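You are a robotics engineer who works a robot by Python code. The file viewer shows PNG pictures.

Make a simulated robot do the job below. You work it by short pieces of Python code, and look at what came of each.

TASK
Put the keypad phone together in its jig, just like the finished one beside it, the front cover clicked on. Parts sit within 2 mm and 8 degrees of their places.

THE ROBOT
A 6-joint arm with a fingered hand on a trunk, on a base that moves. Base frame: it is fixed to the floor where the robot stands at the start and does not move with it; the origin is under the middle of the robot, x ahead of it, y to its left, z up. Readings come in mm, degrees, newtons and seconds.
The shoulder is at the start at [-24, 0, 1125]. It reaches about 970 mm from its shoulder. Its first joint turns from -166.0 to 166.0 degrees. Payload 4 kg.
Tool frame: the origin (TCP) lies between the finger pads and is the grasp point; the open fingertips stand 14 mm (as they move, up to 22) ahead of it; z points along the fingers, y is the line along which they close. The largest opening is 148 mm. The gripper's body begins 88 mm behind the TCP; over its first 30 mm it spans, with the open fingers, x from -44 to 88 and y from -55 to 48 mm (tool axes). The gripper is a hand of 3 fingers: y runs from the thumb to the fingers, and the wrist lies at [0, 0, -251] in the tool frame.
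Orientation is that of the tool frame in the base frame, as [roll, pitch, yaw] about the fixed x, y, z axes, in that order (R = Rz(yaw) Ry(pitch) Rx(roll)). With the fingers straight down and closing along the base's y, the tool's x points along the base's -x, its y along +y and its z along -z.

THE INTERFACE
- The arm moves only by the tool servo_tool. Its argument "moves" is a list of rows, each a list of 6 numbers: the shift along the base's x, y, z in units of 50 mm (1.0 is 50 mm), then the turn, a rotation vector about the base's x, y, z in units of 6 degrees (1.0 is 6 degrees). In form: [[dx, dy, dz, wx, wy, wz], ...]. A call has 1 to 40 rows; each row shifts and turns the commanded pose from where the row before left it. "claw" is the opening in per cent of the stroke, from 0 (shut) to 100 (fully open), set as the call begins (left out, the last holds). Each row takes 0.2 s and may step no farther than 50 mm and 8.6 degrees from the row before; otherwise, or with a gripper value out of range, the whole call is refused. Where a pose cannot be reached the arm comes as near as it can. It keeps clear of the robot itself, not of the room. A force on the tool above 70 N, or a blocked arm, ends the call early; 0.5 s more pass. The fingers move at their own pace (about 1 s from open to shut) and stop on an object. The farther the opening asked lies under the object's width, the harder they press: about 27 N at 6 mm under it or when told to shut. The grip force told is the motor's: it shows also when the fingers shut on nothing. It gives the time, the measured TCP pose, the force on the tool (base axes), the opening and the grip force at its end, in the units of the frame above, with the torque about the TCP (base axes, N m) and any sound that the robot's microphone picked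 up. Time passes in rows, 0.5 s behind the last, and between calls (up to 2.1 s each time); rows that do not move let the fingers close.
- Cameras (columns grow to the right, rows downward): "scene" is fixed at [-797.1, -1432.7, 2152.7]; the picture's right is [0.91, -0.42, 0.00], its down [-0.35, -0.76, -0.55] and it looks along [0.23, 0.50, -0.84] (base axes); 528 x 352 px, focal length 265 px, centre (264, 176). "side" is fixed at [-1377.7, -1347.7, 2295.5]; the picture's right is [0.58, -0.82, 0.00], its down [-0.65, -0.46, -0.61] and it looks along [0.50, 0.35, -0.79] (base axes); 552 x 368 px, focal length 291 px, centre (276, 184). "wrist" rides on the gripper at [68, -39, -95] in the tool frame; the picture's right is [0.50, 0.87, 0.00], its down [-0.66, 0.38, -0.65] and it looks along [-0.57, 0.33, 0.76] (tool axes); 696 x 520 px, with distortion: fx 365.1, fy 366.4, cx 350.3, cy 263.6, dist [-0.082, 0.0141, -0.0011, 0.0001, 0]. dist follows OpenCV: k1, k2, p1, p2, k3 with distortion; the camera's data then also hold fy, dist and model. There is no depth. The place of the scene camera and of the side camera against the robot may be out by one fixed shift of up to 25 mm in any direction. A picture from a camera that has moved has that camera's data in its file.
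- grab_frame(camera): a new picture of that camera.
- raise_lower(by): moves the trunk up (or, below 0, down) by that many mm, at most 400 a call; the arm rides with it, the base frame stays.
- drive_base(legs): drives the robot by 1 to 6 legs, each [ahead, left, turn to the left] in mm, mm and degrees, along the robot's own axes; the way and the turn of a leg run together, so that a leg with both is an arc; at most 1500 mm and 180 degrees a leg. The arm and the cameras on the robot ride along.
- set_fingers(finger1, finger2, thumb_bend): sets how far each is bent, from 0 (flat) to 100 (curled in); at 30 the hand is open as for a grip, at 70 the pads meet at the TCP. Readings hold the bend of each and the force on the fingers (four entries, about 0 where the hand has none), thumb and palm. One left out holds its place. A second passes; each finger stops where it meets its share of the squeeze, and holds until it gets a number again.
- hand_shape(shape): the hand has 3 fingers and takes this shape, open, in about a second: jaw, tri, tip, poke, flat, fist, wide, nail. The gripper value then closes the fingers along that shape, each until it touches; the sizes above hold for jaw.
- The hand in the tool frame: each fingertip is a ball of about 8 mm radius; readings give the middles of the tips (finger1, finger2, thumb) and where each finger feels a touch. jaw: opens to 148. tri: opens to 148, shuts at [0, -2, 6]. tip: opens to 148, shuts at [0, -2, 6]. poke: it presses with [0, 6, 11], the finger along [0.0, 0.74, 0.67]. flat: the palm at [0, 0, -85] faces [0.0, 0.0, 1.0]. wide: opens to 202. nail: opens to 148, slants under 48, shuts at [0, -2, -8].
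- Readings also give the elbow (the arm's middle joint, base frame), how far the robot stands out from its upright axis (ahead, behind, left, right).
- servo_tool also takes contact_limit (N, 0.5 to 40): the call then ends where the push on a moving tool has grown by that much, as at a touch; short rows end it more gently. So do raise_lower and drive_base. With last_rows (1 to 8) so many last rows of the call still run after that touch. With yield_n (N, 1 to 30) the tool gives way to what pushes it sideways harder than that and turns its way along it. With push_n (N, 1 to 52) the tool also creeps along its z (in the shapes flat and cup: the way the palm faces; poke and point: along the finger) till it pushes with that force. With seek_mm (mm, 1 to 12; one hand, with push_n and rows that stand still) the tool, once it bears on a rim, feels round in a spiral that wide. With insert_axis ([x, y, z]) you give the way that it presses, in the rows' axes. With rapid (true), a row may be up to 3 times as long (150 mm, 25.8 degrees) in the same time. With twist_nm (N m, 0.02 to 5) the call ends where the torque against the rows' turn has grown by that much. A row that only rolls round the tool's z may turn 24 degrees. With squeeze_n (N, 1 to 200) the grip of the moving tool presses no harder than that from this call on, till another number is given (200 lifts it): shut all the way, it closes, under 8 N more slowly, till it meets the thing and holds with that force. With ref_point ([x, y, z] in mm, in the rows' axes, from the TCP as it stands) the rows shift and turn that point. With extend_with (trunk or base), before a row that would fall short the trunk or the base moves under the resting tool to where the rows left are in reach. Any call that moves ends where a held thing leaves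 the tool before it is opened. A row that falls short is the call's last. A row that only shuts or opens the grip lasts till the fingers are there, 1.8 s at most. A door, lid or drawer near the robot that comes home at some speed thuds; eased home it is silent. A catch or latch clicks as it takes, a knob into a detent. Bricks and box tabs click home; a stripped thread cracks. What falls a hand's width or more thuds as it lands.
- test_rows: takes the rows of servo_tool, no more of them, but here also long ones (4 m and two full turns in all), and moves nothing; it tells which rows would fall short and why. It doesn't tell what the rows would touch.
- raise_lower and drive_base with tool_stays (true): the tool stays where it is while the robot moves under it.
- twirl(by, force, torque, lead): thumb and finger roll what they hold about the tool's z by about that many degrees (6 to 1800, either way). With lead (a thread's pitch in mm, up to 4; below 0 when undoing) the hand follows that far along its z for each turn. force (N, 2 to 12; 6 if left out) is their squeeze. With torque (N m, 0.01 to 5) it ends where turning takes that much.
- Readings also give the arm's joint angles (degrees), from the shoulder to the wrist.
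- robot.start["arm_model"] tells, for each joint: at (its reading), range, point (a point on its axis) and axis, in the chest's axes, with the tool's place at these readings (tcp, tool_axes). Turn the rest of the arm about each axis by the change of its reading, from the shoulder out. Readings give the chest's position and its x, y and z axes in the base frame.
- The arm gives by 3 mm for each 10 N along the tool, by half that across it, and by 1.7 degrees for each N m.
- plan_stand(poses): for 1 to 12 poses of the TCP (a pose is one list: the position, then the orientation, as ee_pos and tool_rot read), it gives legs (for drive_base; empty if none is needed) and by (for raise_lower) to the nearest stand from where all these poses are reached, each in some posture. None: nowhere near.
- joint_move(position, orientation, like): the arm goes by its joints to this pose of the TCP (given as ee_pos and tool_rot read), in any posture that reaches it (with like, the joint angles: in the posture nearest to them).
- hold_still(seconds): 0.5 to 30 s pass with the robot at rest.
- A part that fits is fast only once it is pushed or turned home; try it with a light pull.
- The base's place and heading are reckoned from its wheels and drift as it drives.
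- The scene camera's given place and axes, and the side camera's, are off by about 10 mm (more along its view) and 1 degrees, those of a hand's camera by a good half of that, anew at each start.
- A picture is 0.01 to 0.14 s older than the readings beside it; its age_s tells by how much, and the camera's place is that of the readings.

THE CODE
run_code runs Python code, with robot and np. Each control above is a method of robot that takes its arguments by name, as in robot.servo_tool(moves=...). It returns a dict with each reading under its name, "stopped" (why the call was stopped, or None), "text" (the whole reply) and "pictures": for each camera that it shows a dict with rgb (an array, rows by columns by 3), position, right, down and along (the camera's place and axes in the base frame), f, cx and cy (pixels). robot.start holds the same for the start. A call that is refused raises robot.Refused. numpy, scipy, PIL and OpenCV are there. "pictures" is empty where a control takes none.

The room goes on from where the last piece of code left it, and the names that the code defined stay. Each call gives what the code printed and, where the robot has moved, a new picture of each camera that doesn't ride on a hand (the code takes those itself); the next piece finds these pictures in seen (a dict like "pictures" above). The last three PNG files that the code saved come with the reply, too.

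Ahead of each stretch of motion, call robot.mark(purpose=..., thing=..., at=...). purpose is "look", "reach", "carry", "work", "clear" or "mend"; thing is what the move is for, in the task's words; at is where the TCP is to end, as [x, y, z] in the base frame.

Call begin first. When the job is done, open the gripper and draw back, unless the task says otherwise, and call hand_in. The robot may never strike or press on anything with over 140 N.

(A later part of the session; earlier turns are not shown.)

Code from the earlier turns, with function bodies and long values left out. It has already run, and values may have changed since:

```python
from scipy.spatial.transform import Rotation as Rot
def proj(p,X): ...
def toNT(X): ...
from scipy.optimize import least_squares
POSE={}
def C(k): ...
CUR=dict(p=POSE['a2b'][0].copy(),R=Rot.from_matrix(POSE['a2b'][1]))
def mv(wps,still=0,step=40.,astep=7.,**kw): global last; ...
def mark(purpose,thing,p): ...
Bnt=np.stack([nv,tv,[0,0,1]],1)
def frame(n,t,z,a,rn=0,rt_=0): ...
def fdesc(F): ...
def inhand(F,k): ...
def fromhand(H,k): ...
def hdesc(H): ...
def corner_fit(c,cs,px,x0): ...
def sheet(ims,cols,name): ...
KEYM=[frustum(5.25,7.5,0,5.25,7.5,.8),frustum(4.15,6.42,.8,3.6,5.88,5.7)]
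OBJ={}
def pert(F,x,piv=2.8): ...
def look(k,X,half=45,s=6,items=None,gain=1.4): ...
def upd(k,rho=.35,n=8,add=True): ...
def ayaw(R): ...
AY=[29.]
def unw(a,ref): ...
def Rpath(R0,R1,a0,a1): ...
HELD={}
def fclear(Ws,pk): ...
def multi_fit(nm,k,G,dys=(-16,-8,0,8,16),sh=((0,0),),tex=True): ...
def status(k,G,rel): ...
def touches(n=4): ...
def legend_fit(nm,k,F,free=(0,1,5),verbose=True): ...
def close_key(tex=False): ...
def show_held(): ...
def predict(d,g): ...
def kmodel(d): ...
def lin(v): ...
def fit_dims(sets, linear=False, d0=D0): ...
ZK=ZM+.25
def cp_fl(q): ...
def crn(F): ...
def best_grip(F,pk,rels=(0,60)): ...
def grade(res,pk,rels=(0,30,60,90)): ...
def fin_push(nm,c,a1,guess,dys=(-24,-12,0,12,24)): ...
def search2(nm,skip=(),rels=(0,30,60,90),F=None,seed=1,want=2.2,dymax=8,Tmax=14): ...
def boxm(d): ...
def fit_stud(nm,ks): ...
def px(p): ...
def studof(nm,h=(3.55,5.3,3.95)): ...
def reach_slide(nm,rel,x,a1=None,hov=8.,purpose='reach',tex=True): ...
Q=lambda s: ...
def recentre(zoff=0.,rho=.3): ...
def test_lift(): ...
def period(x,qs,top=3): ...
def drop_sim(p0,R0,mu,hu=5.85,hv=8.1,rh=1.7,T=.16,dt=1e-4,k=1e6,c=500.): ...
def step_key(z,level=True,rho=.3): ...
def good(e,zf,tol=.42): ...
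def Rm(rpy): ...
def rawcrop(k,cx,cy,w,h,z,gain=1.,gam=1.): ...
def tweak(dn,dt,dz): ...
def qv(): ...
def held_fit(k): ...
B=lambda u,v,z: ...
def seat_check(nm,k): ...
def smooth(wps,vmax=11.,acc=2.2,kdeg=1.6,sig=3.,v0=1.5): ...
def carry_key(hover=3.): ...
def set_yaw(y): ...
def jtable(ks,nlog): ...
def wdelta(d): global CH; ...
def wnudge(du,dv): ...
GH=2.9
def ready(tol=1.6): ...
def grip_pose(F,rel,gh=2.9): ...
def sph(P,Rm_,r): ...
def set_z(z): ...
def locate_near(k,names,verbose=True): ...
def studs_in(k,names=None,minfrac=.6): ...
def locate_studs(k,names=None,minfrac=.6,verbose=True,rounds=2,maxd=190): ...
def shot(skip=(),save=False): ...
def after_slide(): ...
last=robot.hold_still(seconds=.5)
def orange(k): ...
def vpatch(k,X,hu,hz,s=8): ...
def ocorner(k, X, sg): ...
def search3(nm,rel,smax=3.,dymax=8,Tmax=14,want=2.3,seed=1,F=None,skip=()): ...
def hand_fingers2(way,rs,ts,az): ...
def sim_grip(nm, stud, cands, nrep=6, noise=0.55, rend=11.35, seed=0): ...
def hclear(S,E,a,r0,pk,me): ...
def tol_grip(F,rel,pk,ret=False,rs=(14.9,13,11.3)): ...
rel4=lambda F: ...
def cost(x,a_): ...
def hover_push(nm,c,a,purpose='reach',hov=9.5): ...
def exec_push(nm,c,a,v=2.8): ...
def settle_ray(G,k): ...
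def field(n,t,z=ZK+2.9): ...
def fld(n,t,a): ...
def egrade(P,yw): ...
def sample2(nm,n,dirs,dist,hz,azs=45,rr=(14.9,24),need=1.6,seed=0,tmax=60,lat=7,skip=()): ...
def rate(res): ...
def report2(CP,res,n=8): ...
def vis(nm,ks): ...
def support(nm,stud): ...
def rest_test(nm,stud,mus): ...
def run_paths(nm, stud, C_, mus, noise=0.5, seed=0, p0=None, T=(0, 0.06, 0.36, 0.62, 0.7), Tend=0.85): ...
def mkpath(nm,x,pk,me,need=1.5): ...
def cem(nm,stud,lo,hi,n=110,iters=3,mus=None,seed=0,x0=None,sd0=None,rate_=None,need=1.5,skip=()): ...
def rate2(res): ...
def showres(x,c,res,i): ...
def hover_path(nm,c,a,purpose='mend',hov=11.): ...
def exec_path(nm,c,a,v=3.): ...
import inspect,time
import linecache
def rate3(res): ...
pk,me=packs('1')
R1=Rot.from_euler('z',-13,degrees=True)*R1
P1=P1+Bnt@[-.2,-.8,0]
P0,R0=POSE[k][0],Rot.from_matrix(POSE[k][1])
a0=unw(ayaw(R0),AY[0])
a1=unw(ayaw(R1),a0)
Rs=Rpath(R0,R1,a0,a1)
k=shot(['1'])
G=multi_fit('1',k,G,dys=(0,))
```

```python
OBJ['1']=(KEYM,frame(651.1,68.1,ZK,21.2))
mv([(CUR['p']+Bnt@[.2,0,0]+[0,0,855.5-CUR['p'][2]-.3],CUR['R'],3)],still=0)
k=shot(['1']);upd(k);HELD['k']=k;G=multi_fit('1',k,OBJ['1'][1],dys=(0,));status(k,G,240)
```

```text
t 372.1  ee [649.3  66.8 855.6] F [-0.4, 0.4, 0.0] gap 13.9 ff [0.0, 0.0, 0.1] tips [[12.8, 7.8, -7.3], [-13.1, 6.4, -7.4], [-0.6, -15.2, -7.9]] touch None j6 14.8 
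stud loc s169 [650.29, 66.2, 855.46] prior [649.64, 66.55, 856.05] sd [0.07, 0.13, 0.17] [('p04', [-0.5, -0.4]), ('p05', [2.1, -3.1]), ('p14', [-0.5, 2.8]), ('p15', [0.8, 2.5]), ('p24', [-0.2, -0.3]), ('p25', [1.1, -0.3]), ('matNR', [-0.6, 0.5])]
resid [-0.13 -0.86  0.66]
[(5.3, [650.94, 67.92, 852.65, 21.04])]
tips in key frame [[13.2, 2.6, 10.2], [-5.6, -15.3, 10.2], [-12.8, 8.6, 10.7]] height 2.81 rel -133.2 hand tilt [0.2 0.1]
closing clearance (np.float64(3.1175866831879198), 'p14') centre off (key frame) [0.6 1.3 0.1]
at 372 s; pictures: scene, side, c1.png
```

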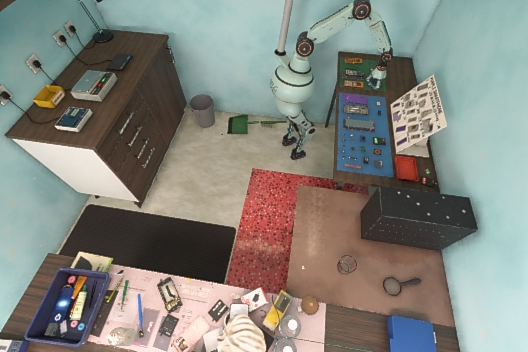

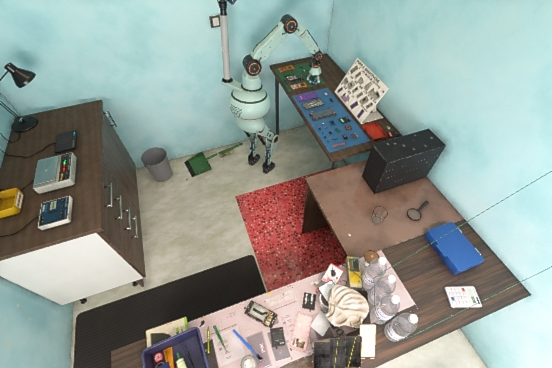

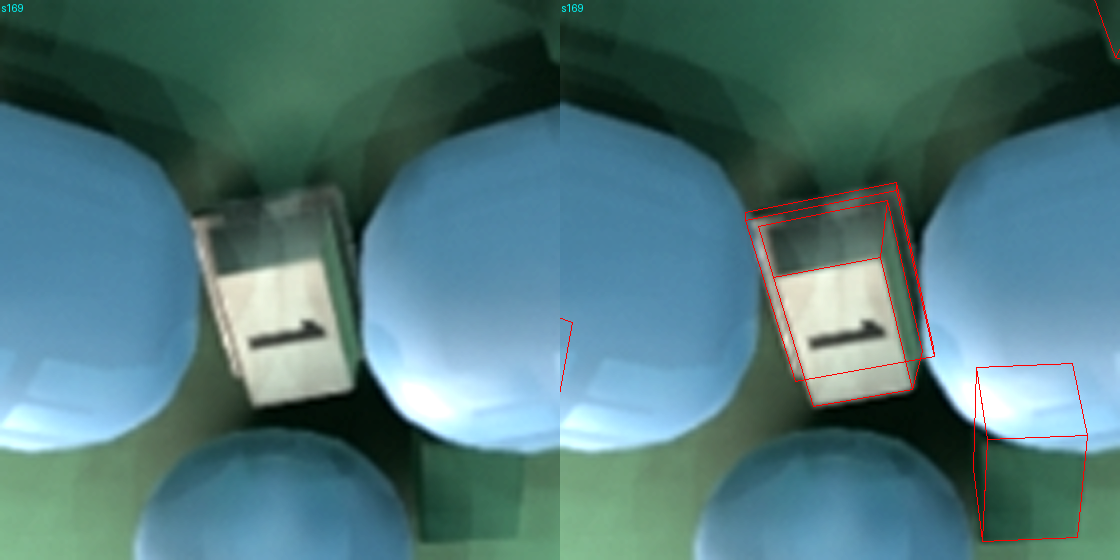

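```python
mv([],still=4,claw=2,squeeze_n=2)
k=shot(['1']);upd(k);HELD['k']=k;G=multi_fit('1',k,pert(OBJ['1'][1],np.r_[-.3,-.8,0,0,0,0]),dys=(-12,-6,0,6));status(k,G,240);touches(2)
```

```text
t 373.5  ee [649.4  66.8 855.5] F [-0.03, -0.08, 0.78] gap 7.3 ff [2.2, 2.1, 1.5] tips [[10.3, 5.4, -7.6], [-10.4, 3.9, -7.5], [0.1, -10.4, -8.6]] touch [[7.6, -1.7, 0.5], [-5.9, 1.9, 0.7], [2.5, -5.8, -0.8]] j6 14.8 
stud loc s170 [650.48, 66.31, 855.55] prior [649.77, 66.56, 855.95] sd [0.06, 0.1, 0.14] [('p04', [0.1, -0.1]), ('p14', [-0.9, 3.2]), ('p15', [0.5, -0.3]), ('p24', [0.2, -0.6]), ('p25', [0.6, -0.1]), ('matNR', [-0.9, 0.5])]
resid [-0.   -0.67  0.53]
[(3.48, [651.09, 66.87, 852.65, 15.7]), (3.49, [651.07, 66.86, 852.65, 15.66]), (3.49, [651.09, 66.86, 852.65, 15.66]), (3.65, [650.24, 66.61, 852.65, 15.77])]
tips in key frame [[9.8, 4.4, 10.5], [-4.1, -11.0, 10.4], [-8.9, 6.1, 11.5]] height 2.9 rel -127.8 hand tilt [0.2 0.1]
closing clearance (np.float64(3.0257536721213167), 'p15') centre off (key frame) [0.1 0.3 0. ]
touch z [[0.4, 0.1], [0.5, -0.2], [-1.0, -1.2]] mean [[8.2, -1.2, 0.2], [-6.1, 2.0, 0.2], [2.8, -5.8, -1.1]] ff [2.1 2.2 1.4] gap 7.3 None
at 375 s; pictures: scene, side, c1.png
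```

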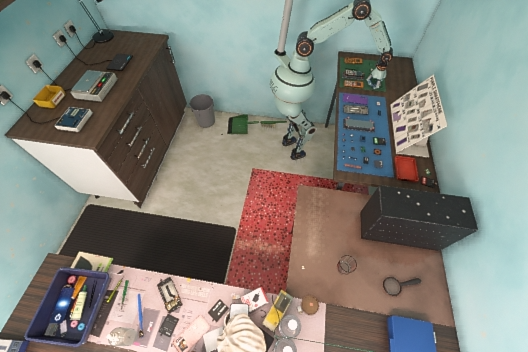

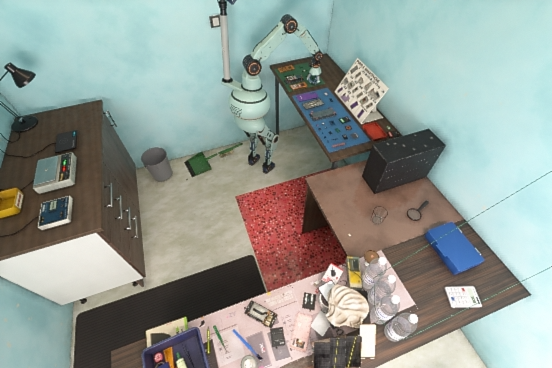

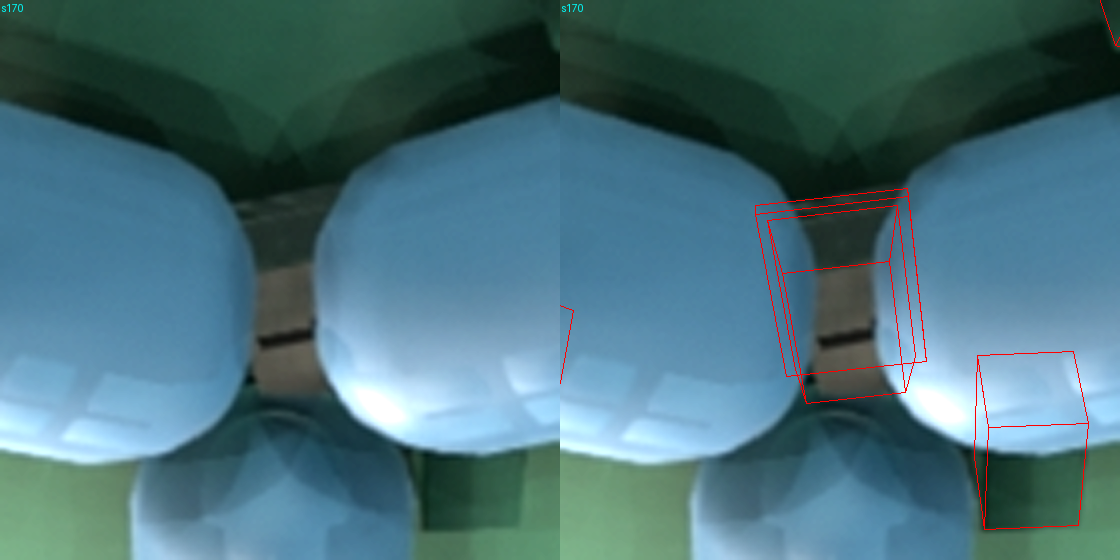

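```python
mark('mend','1 key',CUR['p'])
Rz=lambda d:Rot.from_euler('z',d,degrees=True)
P=CUR['p'].copy();R=CUR['R']
mv([(P+Bnt@[-.3,.4,0],Rz(-5)*R,3),(P+Bnt@[-.6,.8,0],Rz(-10)*R,3)],still=0,astep=5.1)
mv([],still=2,claw=9.5)
AY[0]=unw(ayaw(CUR['R']),AY[0])
k=shot(['1']);upd(k);HELD['k']=k;G=multi_fit('1',k,frame(650.5,67.5,ZK,6),dys=(-6,0,6));status(k,G,240)
```

```text
t 375.4  ee [648.7  67.9 855.2] F [0.3, 0.0, 0.2] gap 7.4 ff [1.9, 2.1, 1.6] tips [[10.6, 4.9, -7.8], [-10.0, 6.4, -7.7], [0.1, -10.4, -8.6]] touch [[7.2, -1.4, -1.3], [-6.2, 2.1, -0.3], [3.3, -6.5, -1.0]] j6 25.0 
t 376.3  ee [648.8  67.9 855.1] F [-0.09, -0.19, -0.07] gap 13.5 ff [0.1, 0.0, 0.0] tips [[13.9, 6.4, -9.2], [-12.9, 6.7, -7.6], [-0.4, -14.5, -7.6]] touch None j6 24.9 
stud loc s171 [650.03, 67.61, 855.68] prior [650.02, 67.71, 855.64] sd [0.07, 0.13, 0.17] [('p04', [0.2, 4.6]), ('p14', [-0.1, -0.6]), ('p24', [0.3, -0.6]), ('matNR', [-0.9, 0.5])]
resid [ 0.19 -0.    0.37]
[(5.14, [651.4, 67.9, 852.65, 14.15]), (5.14, [651.4, 67.9, 852.65, 14.09]), (5.14, [651.4, 67.9, 852.65, 14.07])]
tips in key frame [[13.0, 5.1, 12.3], [-6.0, -13.7, 10.6], [-11.7, 10.2, 10.6]] height 3.03 rel -136.1 hand tilt [0.1 0.1]
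closing clearance (np.float64(3.4502199273770655), 'mat') centre off (key frame) [ 0.7 -0.1 -0.1]
at 376 s; pictures: scene, side, c1.png
```

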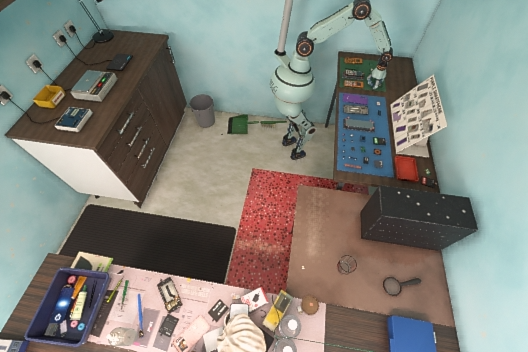

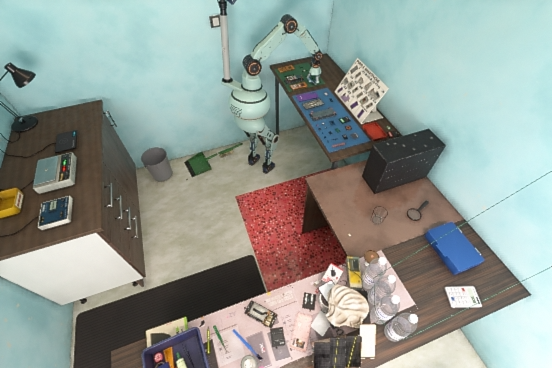

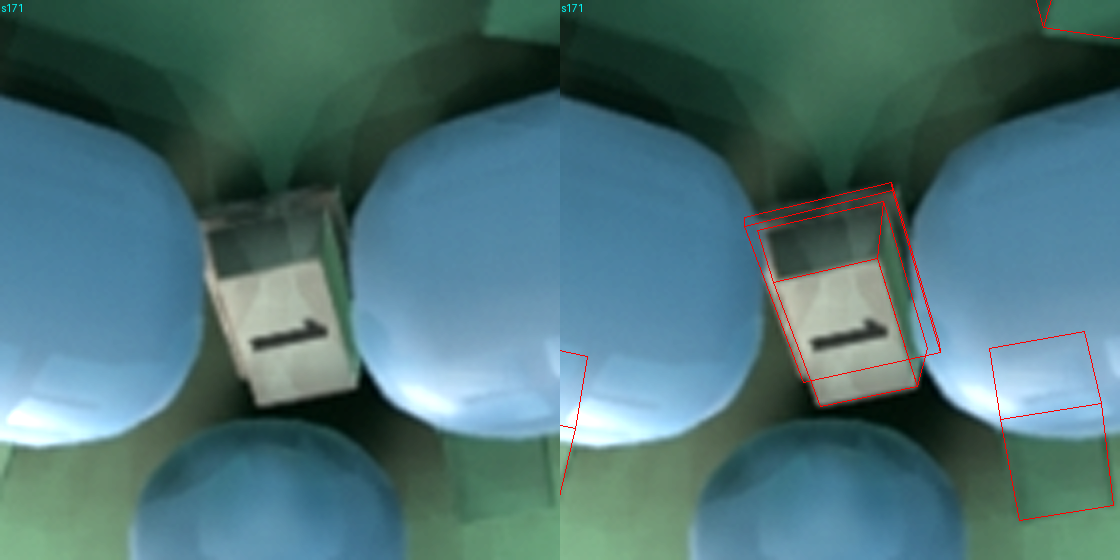

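```python
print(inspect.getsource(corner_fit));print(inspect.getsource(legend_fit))
G2=multi_fit('1',k,G,dys=(-4,0),tex=False)
u,v=proj(C(k),G2[0])[0];print(u,v)
I=rawcrop(k,int(u),int(v),70,70,12);print(type(I))
sheet([look(k,G2[0],35,10,items=[],gain=1.8),look(k,G2[0],35,10,items=[(KEYM,G2)],gain=1.8)],2,'c1.png')
print(tol_grip(G2,240,pk,True))
```

```text
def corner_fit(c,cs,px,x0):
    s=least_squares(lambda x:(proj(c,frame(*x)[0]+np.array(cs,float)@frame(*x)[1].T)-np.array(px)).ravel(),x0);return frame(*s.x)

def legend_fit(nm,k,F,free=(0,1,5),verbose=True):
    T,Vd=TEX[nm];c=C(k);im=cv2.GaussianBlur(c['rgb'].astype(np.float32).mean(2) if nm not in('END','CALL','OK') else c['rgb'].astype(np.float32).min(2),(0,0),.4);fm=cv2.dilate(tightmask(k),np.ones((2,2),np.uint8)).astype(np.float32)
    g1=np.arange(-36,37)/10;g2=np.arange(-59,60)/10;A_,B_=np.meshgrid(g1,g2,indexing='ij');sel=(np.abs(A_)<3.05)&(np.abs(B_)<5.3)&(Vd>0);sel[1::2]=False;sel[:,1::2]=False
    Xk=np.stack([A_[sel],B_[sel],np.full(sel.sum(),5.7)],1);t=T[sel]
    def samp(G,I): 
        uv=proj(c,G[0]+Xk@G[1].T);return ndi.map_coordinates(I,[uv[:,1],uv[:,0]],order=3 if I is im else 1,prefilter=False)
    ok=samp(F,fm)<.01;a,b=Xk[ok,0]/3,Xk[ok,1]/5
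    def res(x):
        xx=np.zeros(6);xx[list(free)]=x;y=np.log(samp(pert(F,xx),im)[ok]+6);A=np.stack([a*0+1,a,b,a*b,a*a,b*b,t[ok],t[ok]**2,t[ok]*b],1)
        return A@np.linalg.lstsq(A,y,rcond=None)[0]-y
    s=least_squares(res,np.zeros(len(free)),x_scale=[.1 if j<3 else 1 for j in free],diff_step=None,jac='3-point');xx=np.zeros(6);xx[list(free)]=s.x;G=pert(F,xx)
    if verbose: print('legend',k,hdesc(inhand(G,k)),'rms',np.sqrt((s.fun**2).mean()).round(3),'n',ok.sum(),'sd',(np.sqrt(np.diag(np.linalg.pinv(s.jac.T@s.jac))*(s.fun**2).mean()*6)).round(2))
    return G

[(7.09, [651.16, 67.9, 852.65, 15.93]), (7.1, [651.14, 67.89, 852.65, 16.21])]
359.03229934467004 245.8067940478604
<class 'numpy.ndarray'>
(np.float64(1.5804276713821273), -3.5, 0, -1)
at 376 s; pictures: c1.png
```

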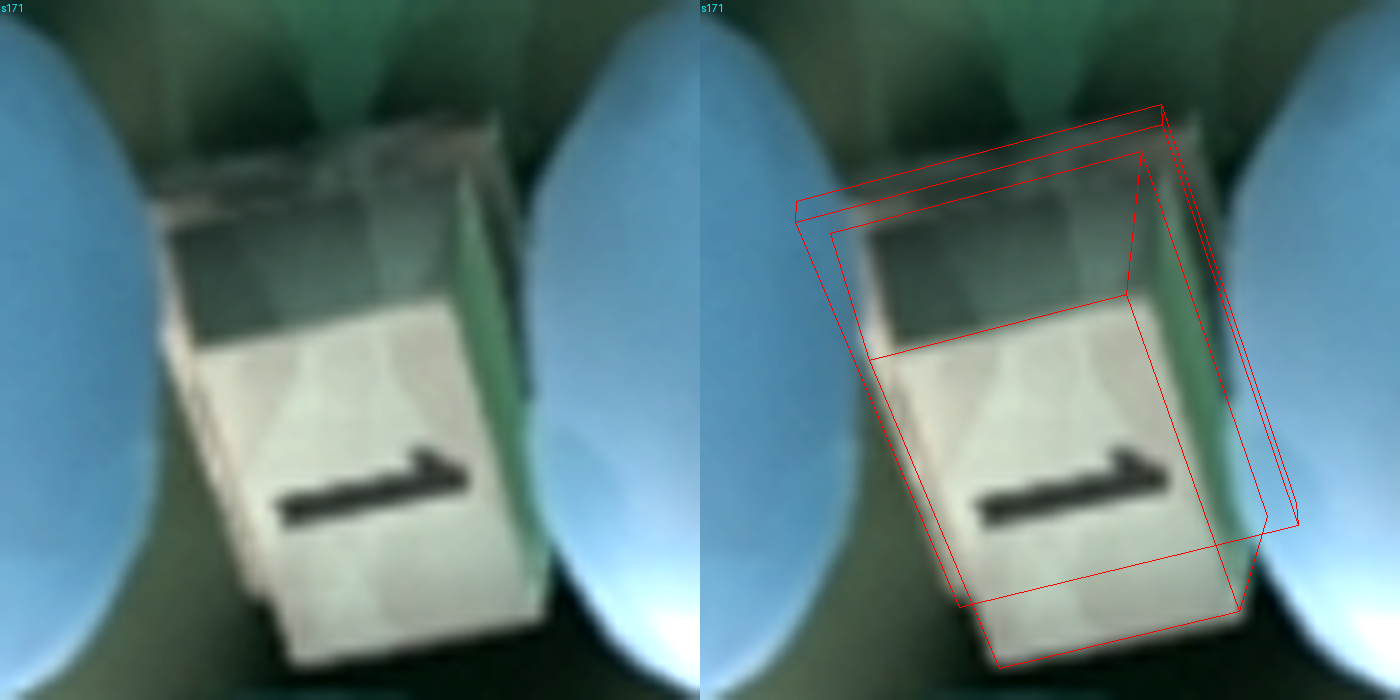

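```python
px=np.array([(197,350),(447,297),(545,620),(293,670)])/10-.5+[324,210]
print(KEYM if len(str(KEYM))<600 else '')
cs=np.array([[-3.5,5.75,5.7],[3.5,5.75,5.7],[3.5,-5.75,5.7],[-3.5,-5.75,5.7]])
print(proj(C(k),G2[0]+cs@G2[1].T))
s=least_squares(lambda x:(proj(C(k),frame(x[0],x[1],ZK,x[2])[0]+cs@frame(x[0],x[1],ZK,x[2])[1].T)-px).ravel(),[651,68,12]);print(s.x,s.fun.round(2))
G=frame(s.x[0],s.x[1],ZK,s.x[2]);Gl=legend_fit('1',k,G);print(fdesc(Gl))
```

```text
[array([[ 5.3,  7.5, -0.2],
       [-5.3,  7.5, -0.2],
       [-5.3, -7.5, -0.2],
       [ 5.3, -7.5, -0.2],
       [ 5.3,  7.5,  0.8],
       [-5.3,  7.5,  0.8],
       [-5.3, -7.5,  0.8],
       [ 5.3, -7.5,  0.8]]), array([[ 4.5,  6.8,  0.8],
       [-4.5,  6.8,  0.8],
       [-4.5, -6.8,  0.8],
       [ 4.5, -6.8,  0.8],
       [ 3.6,  5.9,  5.7],
       [-3.6,  5.9,  5.7],
       [-3.6, -5.9,  5.7],
       [ 3.6, -5.9,  5.7]])]
[[341.  245.9]
 [365.9 239.5]
 [377.  270.3]
 [353.6 275.9]]
[651.5  67.9  12.7] [-0.1  0.5  0.3  0.6 -0.8 -0.4  0.6 -0.9]
legend s171 [0.98, 1.02, 3.03, 135.59, 0.05, -0.13] rms 0.043 n 1612 sd [0.  0.  0.2]
[651.42, 67.91, 852.65, 13.66, 0.0, 0.0]
at 376 s; pictures: none, as the robot has not moved
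```

```python
G=frame(651.45,67.9,ZK,13.);OBJ['1']=(KEYM,G)
P,R=grip_pose(G,240,GH);R=Rz(-2.5)*R;P=P+G[1]@[-.2,-1.,0]
print('clear',fclear([sph(P,R.as_matrix(),r) for r in (14.5,13,11.3)],pk),toNT(P-CUR['p']))
mark('reach','1 key',P)
mv([(P,R,3)],still=1);AY[0]=unw(ayaw(R),AY[0])
k=shot(['1']);upd(k);HELD['k']=k;G=multi_fit('1',k,G,dys=(0,));status(k,G,240)
```

```text
clear (np.float64(2.0931905929347074), 'p15') [ 0.9 -0.9  0.1]
t 377.3  ee [650.3  65.7 855.5] F [0.0, 0.2, 0.1] gap 13.5 ff [0.0, 0.0, 0.1] tips [[13.9, 6.4, -9.2], [-12.9, 6.7, -7.6], [-0.4, -14.5, -7.6]] touch None j6 12.6 
stud loc s172 [651.22, 66.19, 855.55] prior [650.69, 65.55, 855.71] sd [0.06, 0.1, 0.16] [('p04', [0.1, -0.1]), ('p14', [-0.5, 3.0]), ('p24', [0.3, -0.9]), ('p25', [0.9, -0.5]), ('matNR', [-0.7, 0.3])]
resid [ 0.42 -0.38  0.01]
[(5.31, [651.55, 68.09, 852.65, 12.85])]
tips in key frame [[12.1, 6.6, 12.1], [-2.0, -16.2, 10.5], [-13.2, 5.6, 10.5]] height 2.9 rel -122.2 hand tilt [ 0.2 -0.1]
closing clearance (np.float64(1.8452936119800771), 'p15') centre off (key frame) [ 0.1  1.7 -0. ]
at 377 s; pictures: scene, side, c1.png
```

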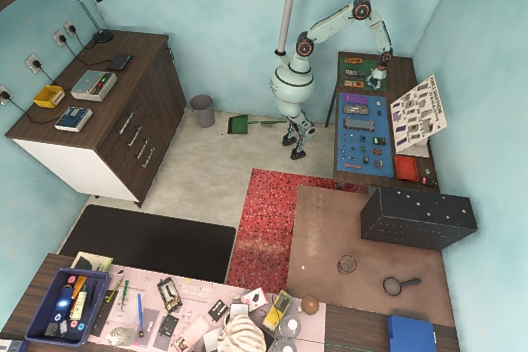

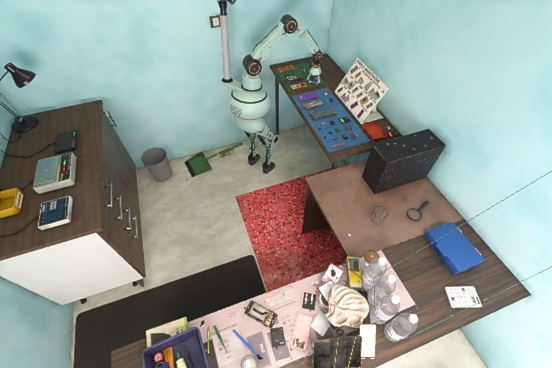

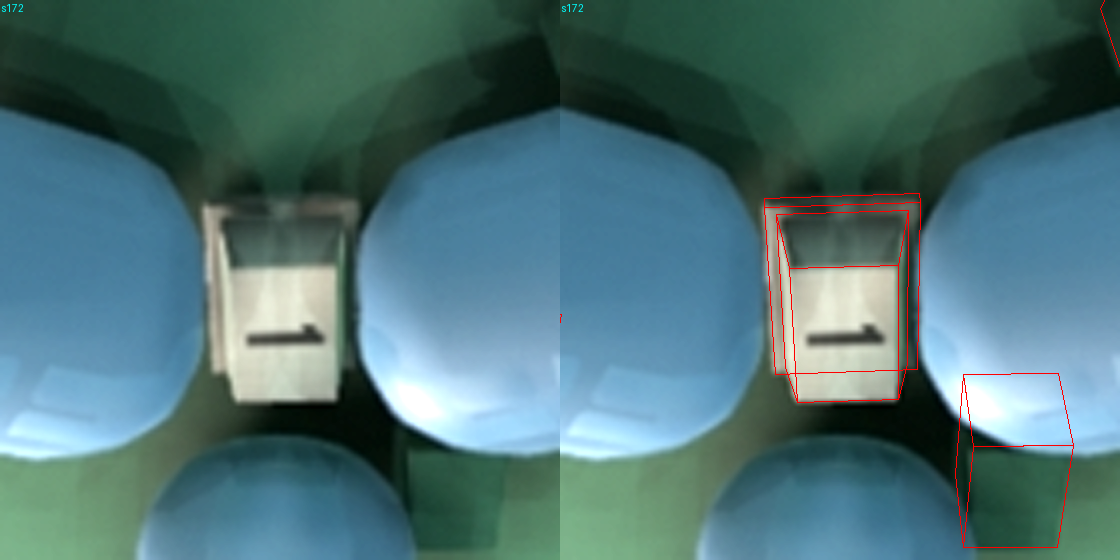

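```python
tweak(-.3,1.2,0)
if ready(1.1): close_key(tex=True,still=5)
```

```text
t 377.9  ee [651.5  68.  854.3] F [-0.2, -0.2, 0.5] gap 13.5 ff [0.3, 0.0, 0.1] tips [[13.9, 6.4, -9.2], [-12.9, 6.7, -7.6], [-0.4, -14.5, -7.6]] touch None j6 12.9 
stud loc s173 [651.08, 67.75, 854.39] prior [651.44, 67.6, 854.31] sd [0.06, 0.11, 0.15] [('p04', [-0.3, 0.1]), ('p14', [-0.2, 4.7]), ('p15', [1.4, -0.5]), ('p24', [0.2, -0.8]), ('p25', [0.4, -0.2]), ('matNR', [-1.2, 0.3])]
resid [ 0.46  0.03 -1.03]
[(5.73, [651.56, 68.15, 852.65, 12.46])]
tips in key frame [[12.2, 8.2, 10.9], [-1.7, -14.7, 9.4], [-13.1, 7.1, 9.3]] height 1.74 rel -121.8 hand tilt [ 0.1 -0.2]
closing clearance (np.float64(0.7032865180569665), 'p14') centre off (key frame) [-0.1  0.3  1.2]
at 378 s; pictures: scene, side, c1.png
```

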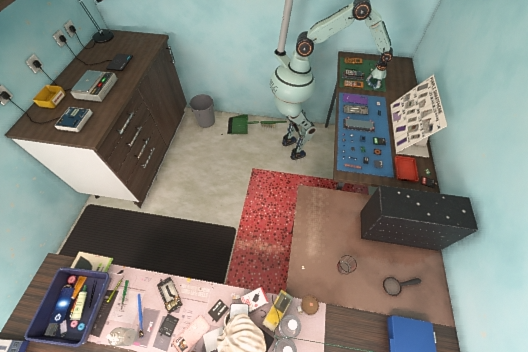

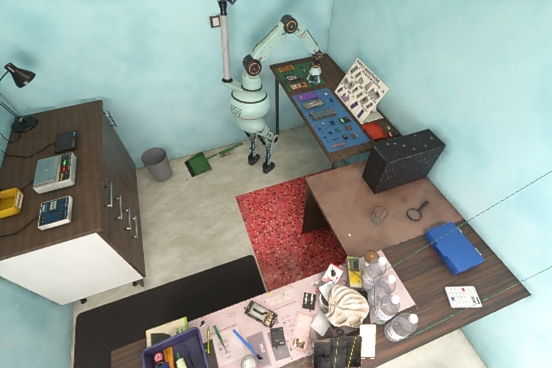

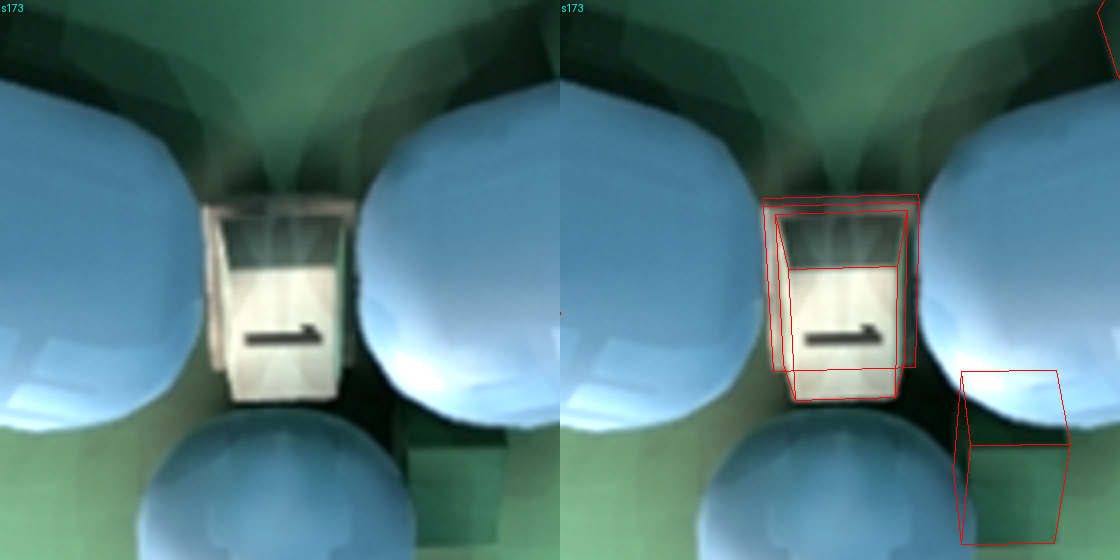

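```python
recentre(zoff=-.1) if False else tweak(0,-.3,.4)
if ready(1.3): close_key(tex=True,still=5)
```

```text
t 378.4  ee [648.7  66.4 856.3] F [-0.7, -0.1, 0.1] gap 13.5 ff [0.1, 0.0, 0.1] tips [[13.9, 6.4, -9.2], [-12.9, 6.7, -7.6], [-0.4, -14.5, -7.6]] touch None j6 12.7 
stud loc s174 [650.11, 66.47, 855.64] prior [649.13, 66.34, 856.14] sd [0.07, 0.1, 0.16] [('p04', [0.2, -0.4]), ('p05', [0.1, 0.9]), ('p14', [-0.9, 4.0]), ('p24', [0.3, -0.7]), ('p25', [0.6, -0.6]), ('matNR', [-1.1, 0.1])]
resid [-0.52 -0.83 -0.23]
[(5.18, [651.58, 67.98, 852.65, 12.39])]
tips in key frame [[11.0, 7.3, 12.2], [-2.9, -15.6, 10.6], [-14.3, 6.2, 10.5]] height 2.99 rel -121.8 hand tilt [ 0.1 -0.2]
closing clearance (np.float64(2.1186364523984285), 'p14') centre off (key frame) [ 1.1  1.1 -0.1]
at 378 s; pictures: scene, side, c1.png
```

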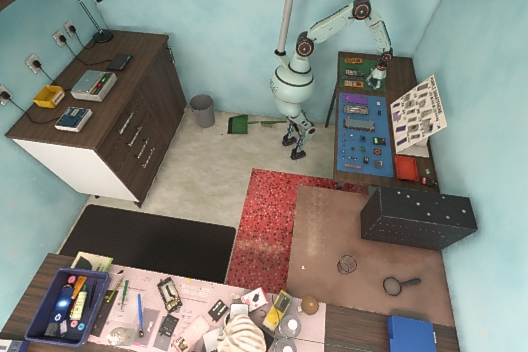

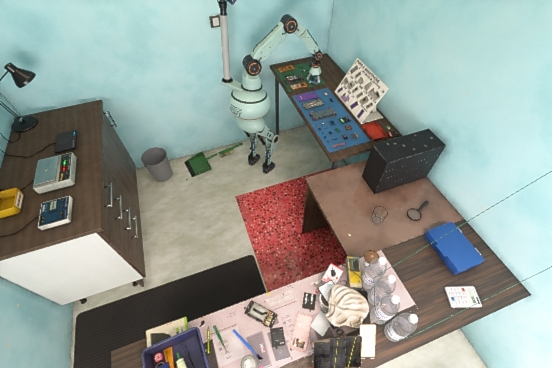

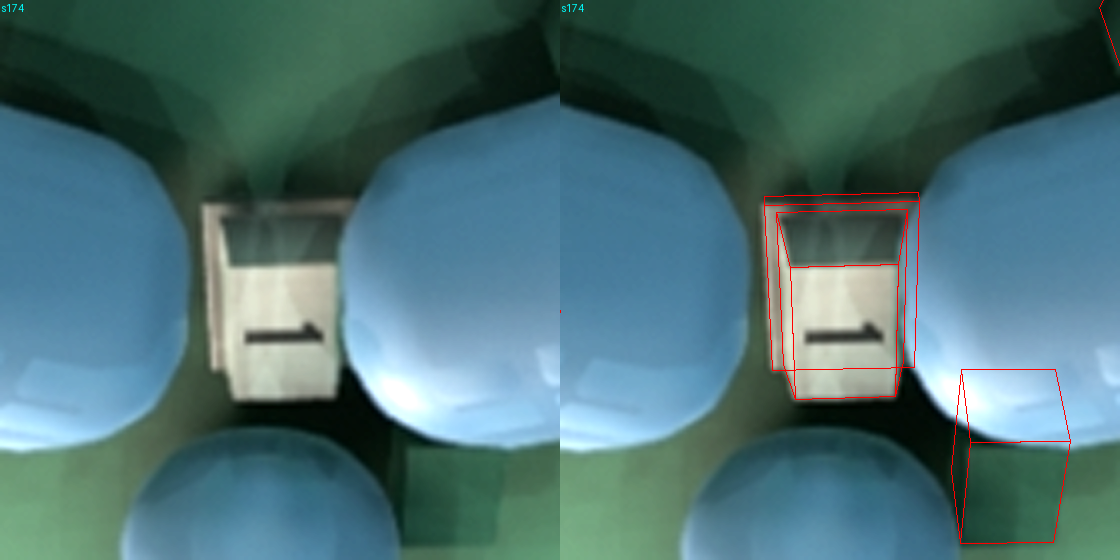

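```python
tweak(.5,.6,-.2)
o=(grip_pose(OBJ['1'][1],240,GH)[0]-POSE[HELD['k']][0])@OBJ['1'][1][1]
if abs(o[0])<.75 and abs(o[1])<1.4 and -.4<o[2]<.55: close_key(tex=True,still=5)
```

```text
t 378.9  ee [650.4  67.1 855.5] F [0.4, -0.1, -0.1] gap 13.5 ff [0.0, 0.1, 0.0] tips [[13.9, 6.4, -9.2], [-12.9, 6.7, -7.6], [-0.4, -14.5, -7.6]] touch None j6 12.9 
stud loc s175 [651.15, 67.74, 855.28] prior [650.97, 67.44, 855.35] sd [0.06, 0.1, 0.14] [('p04', [-0.0, -0.1]), ('p14', [-1.0, 4.8]), ('p15', [1.6, -0.3]), ('p24', [0.0, -1.2]), ('p25', [0.8, -0.1]), ('matNR', [-0.6, 0.7])]
resid [ 0.04 -0.07 -0.35]
[(5.8, [651.59, 68.17, 852.65, 12.16])]
tips in key frame [[12.2, 8.2, 11.8], [-1.6, -14.8, 10.2], [-13.1, 6.9, 10.2]] height 2.63 rel -121.6 hand tilt [ 0.1 -0.1]
closing clearance (np.float64(1.3882790220733003), 'p14') centre off (key frame) [-0.1  0.3  0.3]
t 380.5  ee [650.4  66.9 855.2] F [0.16, -0.16, 0.95] gap 8.0 ff [1.9, 2.1, 1.0] tips [[9.9, 6.3, -8.4], [-9.5, 6.2, -8.9], [-0.5, -11.0, -9.0]] touch [[6.6, 2.2, -0.8], [-6.3, 2.0, -0.8], [2.8, -5.5, -1.8]] j6 12.9 
stud loc s176 [651.11, 67.78, 855.19] prior [650.96, 67.31, 855.0] sd [0.07, 0.11, 0.16] [('p04', [-0.0, 0.4]), ('p24', [0.0, -0.6]), ('p25', [0.6, -0.3]), ('matNR', [-0.8, 0.6])]
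resid [ 0.    0.05 -0.29]
[(3.61, [-0.11, 0.52, 2.54, 120.01]), (3.61, [-0.11, 0.53, 2.54, 120.0]), (3.61, [-0.11, 0.52, 2.54, 120.0])]
legend s176 [-0.13, 0.51, 2.54, 119.42, -0.06, -0.0] rms 0.047 n 866 sd [0.  0.  0.3]
legend s176 [-0.14, 0.5, 2.54, 119.37, -0.06, -0.0] rms 0.049 n 864 sd [0.  0.  0.3]
r [11.7 11.3 11. ]
touch z [[-0.9, -1.3], [-1.5, -0.6], [-1.0, -0.1]] mean [[7.0, 1.2, -1.1], [-6.2, 2.0, -1.0], [2.8, -6.0, -0.6]] ff [1.8 2.  1. ] gap 8.0 None
at 382 s; pictures: scene, side, c1.png
```

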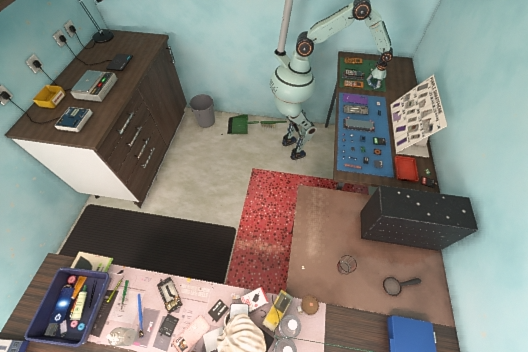

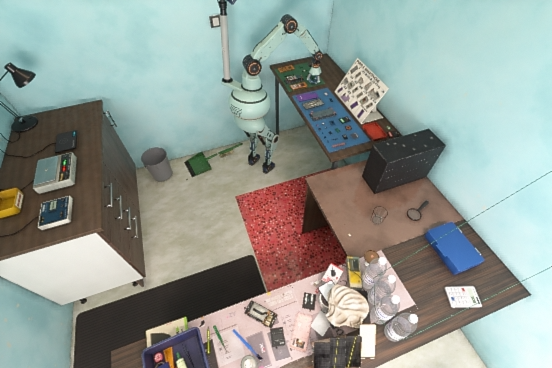

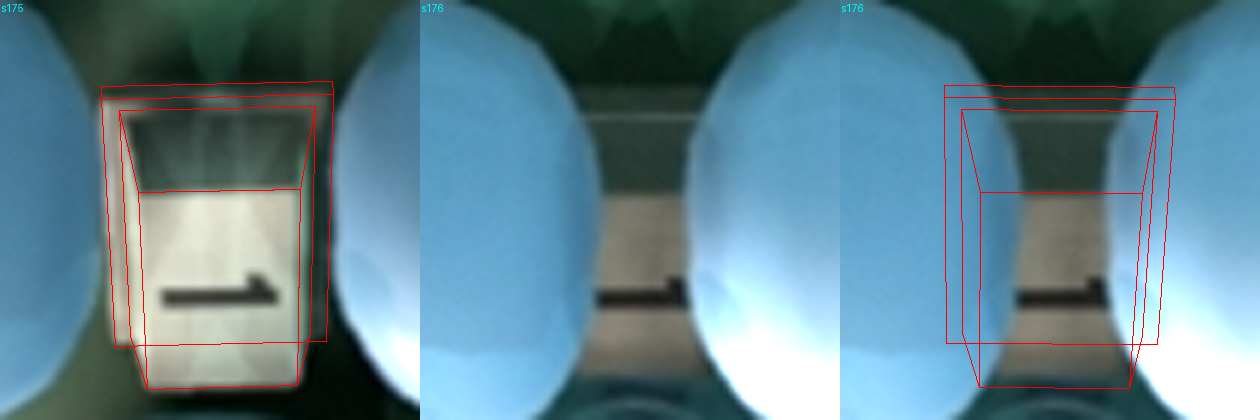

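```python
test_lift();print(qv())
```

```text
t 382.2  ee [648.8  66.5 857.5] F [0.8, 0.6, 0.9] gap 7.9 ff [1.5, 1.5, 1.0] tips [[9.9, 6.3, -8.4], [-9.5, 6.2, -8.9], [-0.5, -11.0, -9.0]] touch [[7.4, 1.7, -0.9], [-5.4, 1.9, -0.8], [2.4, -6.2, -0.4]] j6 12.8 
stud loc s177 [649.87, 67.39, 857.15] prior [649.93, 66.98, 857.18] sd [0.07, 0.11, 0.17] [('p04', [0.2, -0.3]), ('p14', [-1.4, 5.1]), ('p24', [0.2, -0.6]), ('p25', [1.2, -0.3]), ('matNR', [-0.4, 0.5])]
resid [-1.12 -0.32 -1.13]
legend s177 [-0.01, 0.44, 2.54, 119.37, -0.06, -0.0] rms 0.048 n 841 sd [0. 0.]
touch z [[-1.0, -0.1], [-1.3, -1.3], [-1.4, -1.3]] mean [[7.1, 1.2, -0.6], [-6.4, 2.0, -1.3], [2.8, -5.9, -1.4]] ff [1.5 1.4 1. ] gap 7.9 None
(np.float64(-0.37), np.float64(1.81))
at 383 s; pictures: scene, side, c1.png
```

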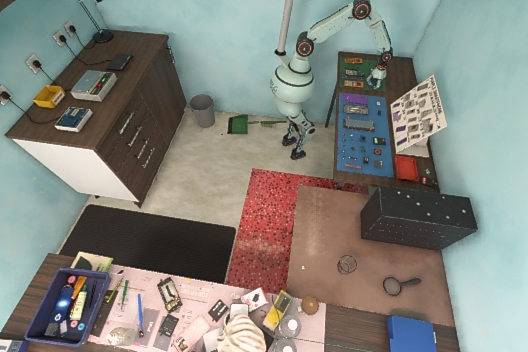

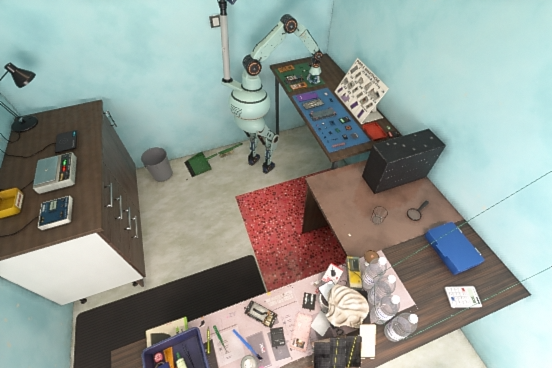

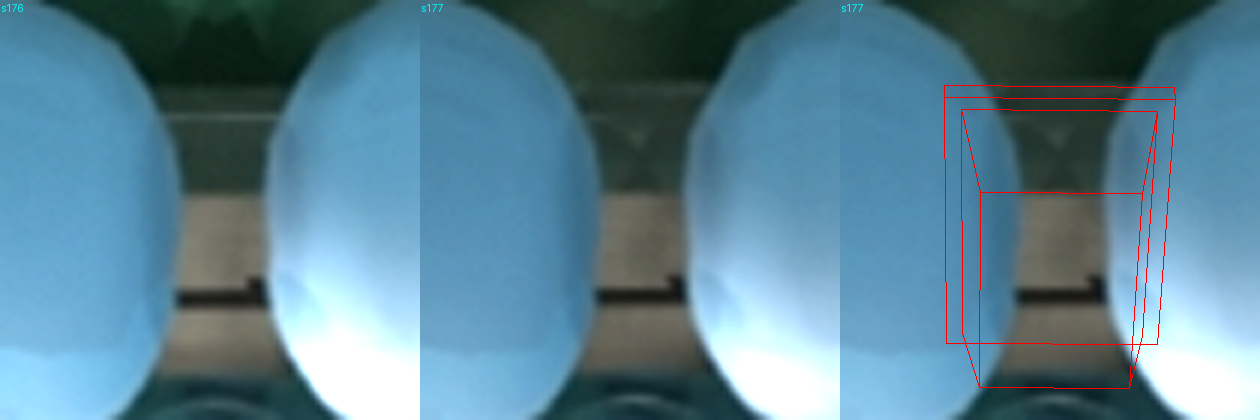

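```python
k=shot(['1']);F=legend_fit('1',k,fromhand(HELD['H'],k),free=(0,1));HELD['kl']=k;touches(2);show_held()
import re
hist=[(n_,''.join(v[2])) for n_,v in linecache.cache.items() if n_.startswith('code')]
print(len(hist));print([n_ for n_,s_ in hist if re.search(r'squeeze_n=(3|4|5|2\.\d)\b',s_)])
```

```text
stud loc s178 [650.07, 67.38, 857.01] prior [650.0, 67.04, 857.13] sd [0.07, 0.11, 0.16] [('p04', [0.2, -0.2]), ('p14', [-1.4, 4.9]), ('p24', [0.2, -0.7]), ('p25', [1.3, -0.3]), ('matNR', [-0.4, 0.4])]
legend s178 [-0.0, 0.46, 2.54, 119.37, -0.06, -0.0] rms 0.041 n 834 sd [0. 0.]
touch z [[-1.3, -1.3], [-0.8, -1.4], [-1.3, -1.8]] mean [[7.2, 0.4, -1.3], [-5.5, 1.6, -1.1], [3.0, -6.0, -1.6]] ff [1.4 1.4 1. ] gap 7.9 None
370
['code28', 'code30', 'code46']
at 384 s; pictures: scene, side, c1.png
```

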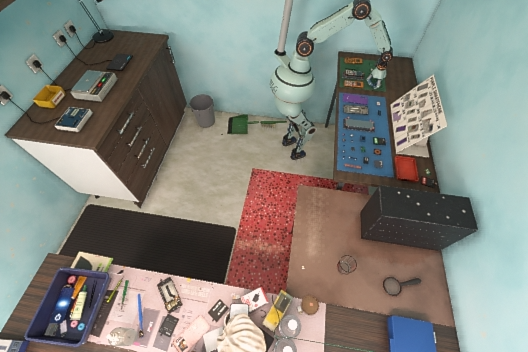

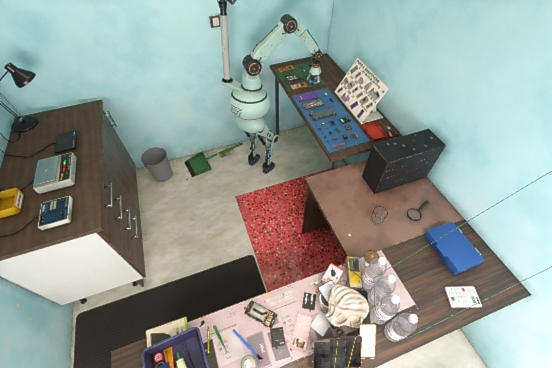

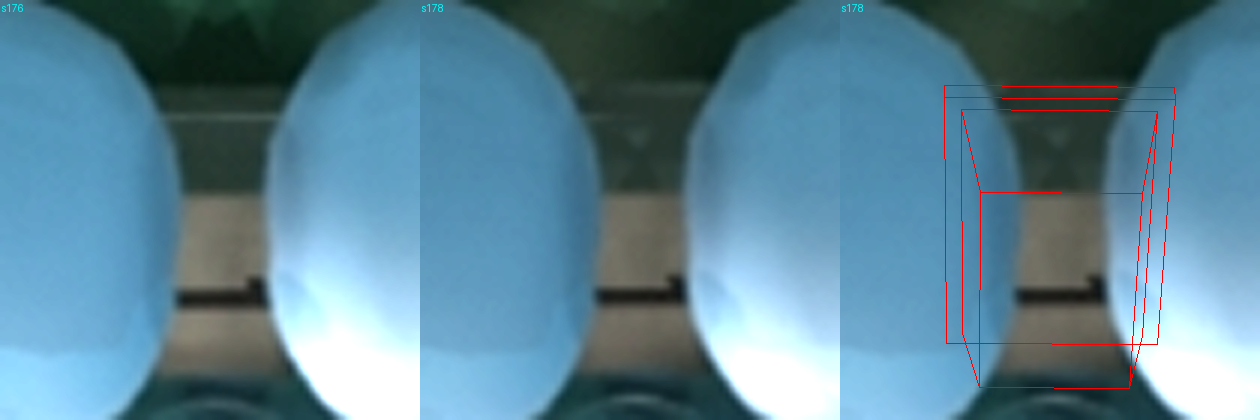

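```python
HELD['H']=inhand(F,k);HELD['a1']=-121.
k=carry_key(3);print(qv())
```

```text
rows 27 vmax 10.0
t 389.9  ee [489.3 182.7 889.8] F [0.3, -0.6, -0.3] gap 6.7 ff [1.3, 1.6, 1.2] tips [[9.4, 4.8, -8.3], [-9.8, 4.2, -7.5], [-0.2, -12.1, -8.4]] touch [[6.7, -0.1, -0.8], [-5.9, 2.2, -0.9], [3.1, -7.0, 0.0]] j6 41.4 
body loc s179 [490.19, 181.23, 889.92] moved [-0.43, -0.94, -0.75] rot [0.07, -0.01, 0.08] sd [0.1, 0.08, 0.1] J42:0.1 8:0.1 #:0.2 gL:1.0 gR:0.2
resid [-0.26 -0.65  1.47]
WARNING sag 5.18
key vs pocket [-7.32, -0.66, 1.51, 0.15, -0.14, -0.0] in hand [-3.64, -6.02, 7.72, 119.37, -0.06, -0.0] rms 0.003 touch True
floor 3.5
(np.float64(-0.14), np.float64(6.49))
at 390 s; pictures: scene, side, c1.png
```

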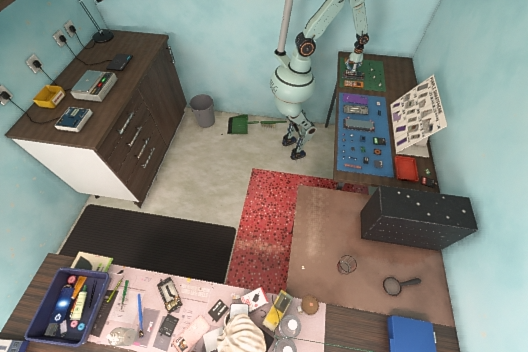

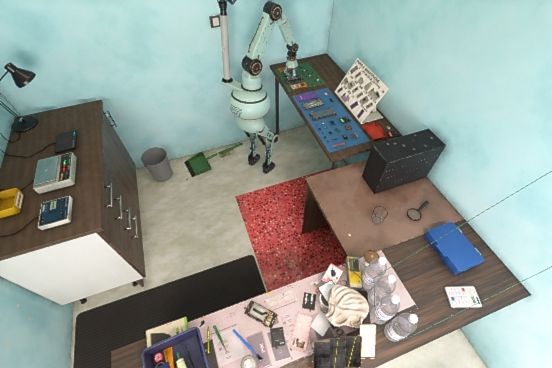

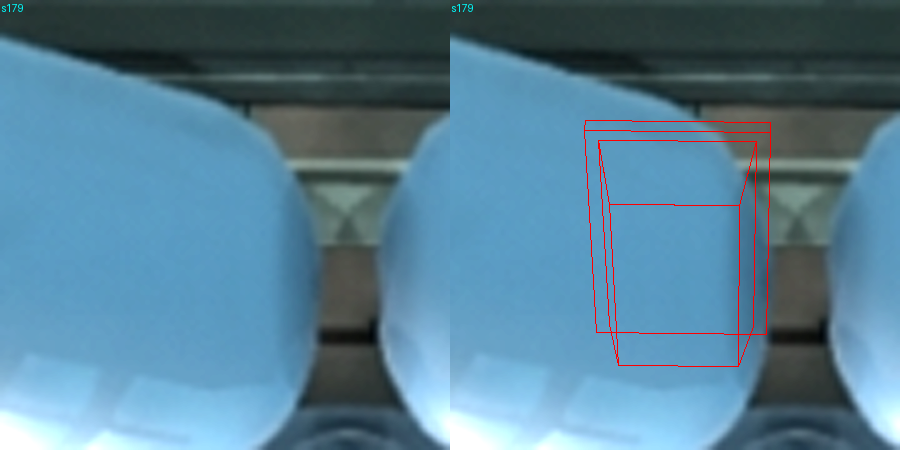

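```python
H0=inhand(legend_fit('1','s178',fromhand(inhand(OBJ.get('1',(0,G))[1],'s176'),'s178'),free=(1,),verbose=False),'s178') if False else None
hG=frame(*toNT(POSE['s178'][0])[:2],POSE['s178'][0][2]-2.54,ayaw(Rot.from_matrix(POSE['s178'][1]))-240);Hs=inhand(hG,'s178');Hs=(np.array([0,.46,2.54]),HELD['H'][1])
print(hdesc(Hs))
u,v=proj(C('s178'),fromhand(Hs,'s178')[0])[0]
ims=[]
for kk in ('s178','s179'):
    ims.append(look(kk,fromhand(Hs,kk)[0],40,8,items=[],gain=2.2))
for kk in ('s178','s179'):
    ims.append(look(kk,fromhand(Hs,kk)[0],40,8,items=[(KEYM,fromhand(Hs,kk))],gain=2.2))
sheet(ims,2,'c1.png')
for kk in ('s178','s179'):
    I=C(kk)['rgb'].astype(float).mean(2);print(kk,I[int(v)-22:int(v)+36,int(u)-2:int(u)+3].mean(1).round().astype(int).tolist())
print(u,v)
```

```text
[0.0, 0.46, 2.54, 119.37, -0.06, -0.0]
s178 [25, 30, 29, 26, 26, 26, 28, 27, 30, 32, 30, 28, 26, 27, 28, 28, 27, 26, 31, 44, 55, 58, 58, 57, 58, 58, 57, 56, 57, 56, 57, 57, 57, 58, 55, 26, 14, 29, 50, 58, 59, 57, 57, 56, 54, 51, 49, 47, 43, 35, 25, 19, 27, 48, 33, 24, 27, 31]
s179 [42, 31, 41, 67, 75, 74, 69, 62, 59, 56, 54, 51, 48, 47, 48, 39, 40, 42, 42, 43, 44, 44, 44, 44, 43, 43, 42, 42, 41, 41, 41, 29, 14, 8, 15, 33, 39, 38, 36, 36, 35, 33, 31, 30, 29, 28, 30, 40, 45, 37, 27, 33, 55, 48, 36, 35, 41, 49]
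356.56531945334564 248.34594906047008
at 390 s; pictures: c1.png
```

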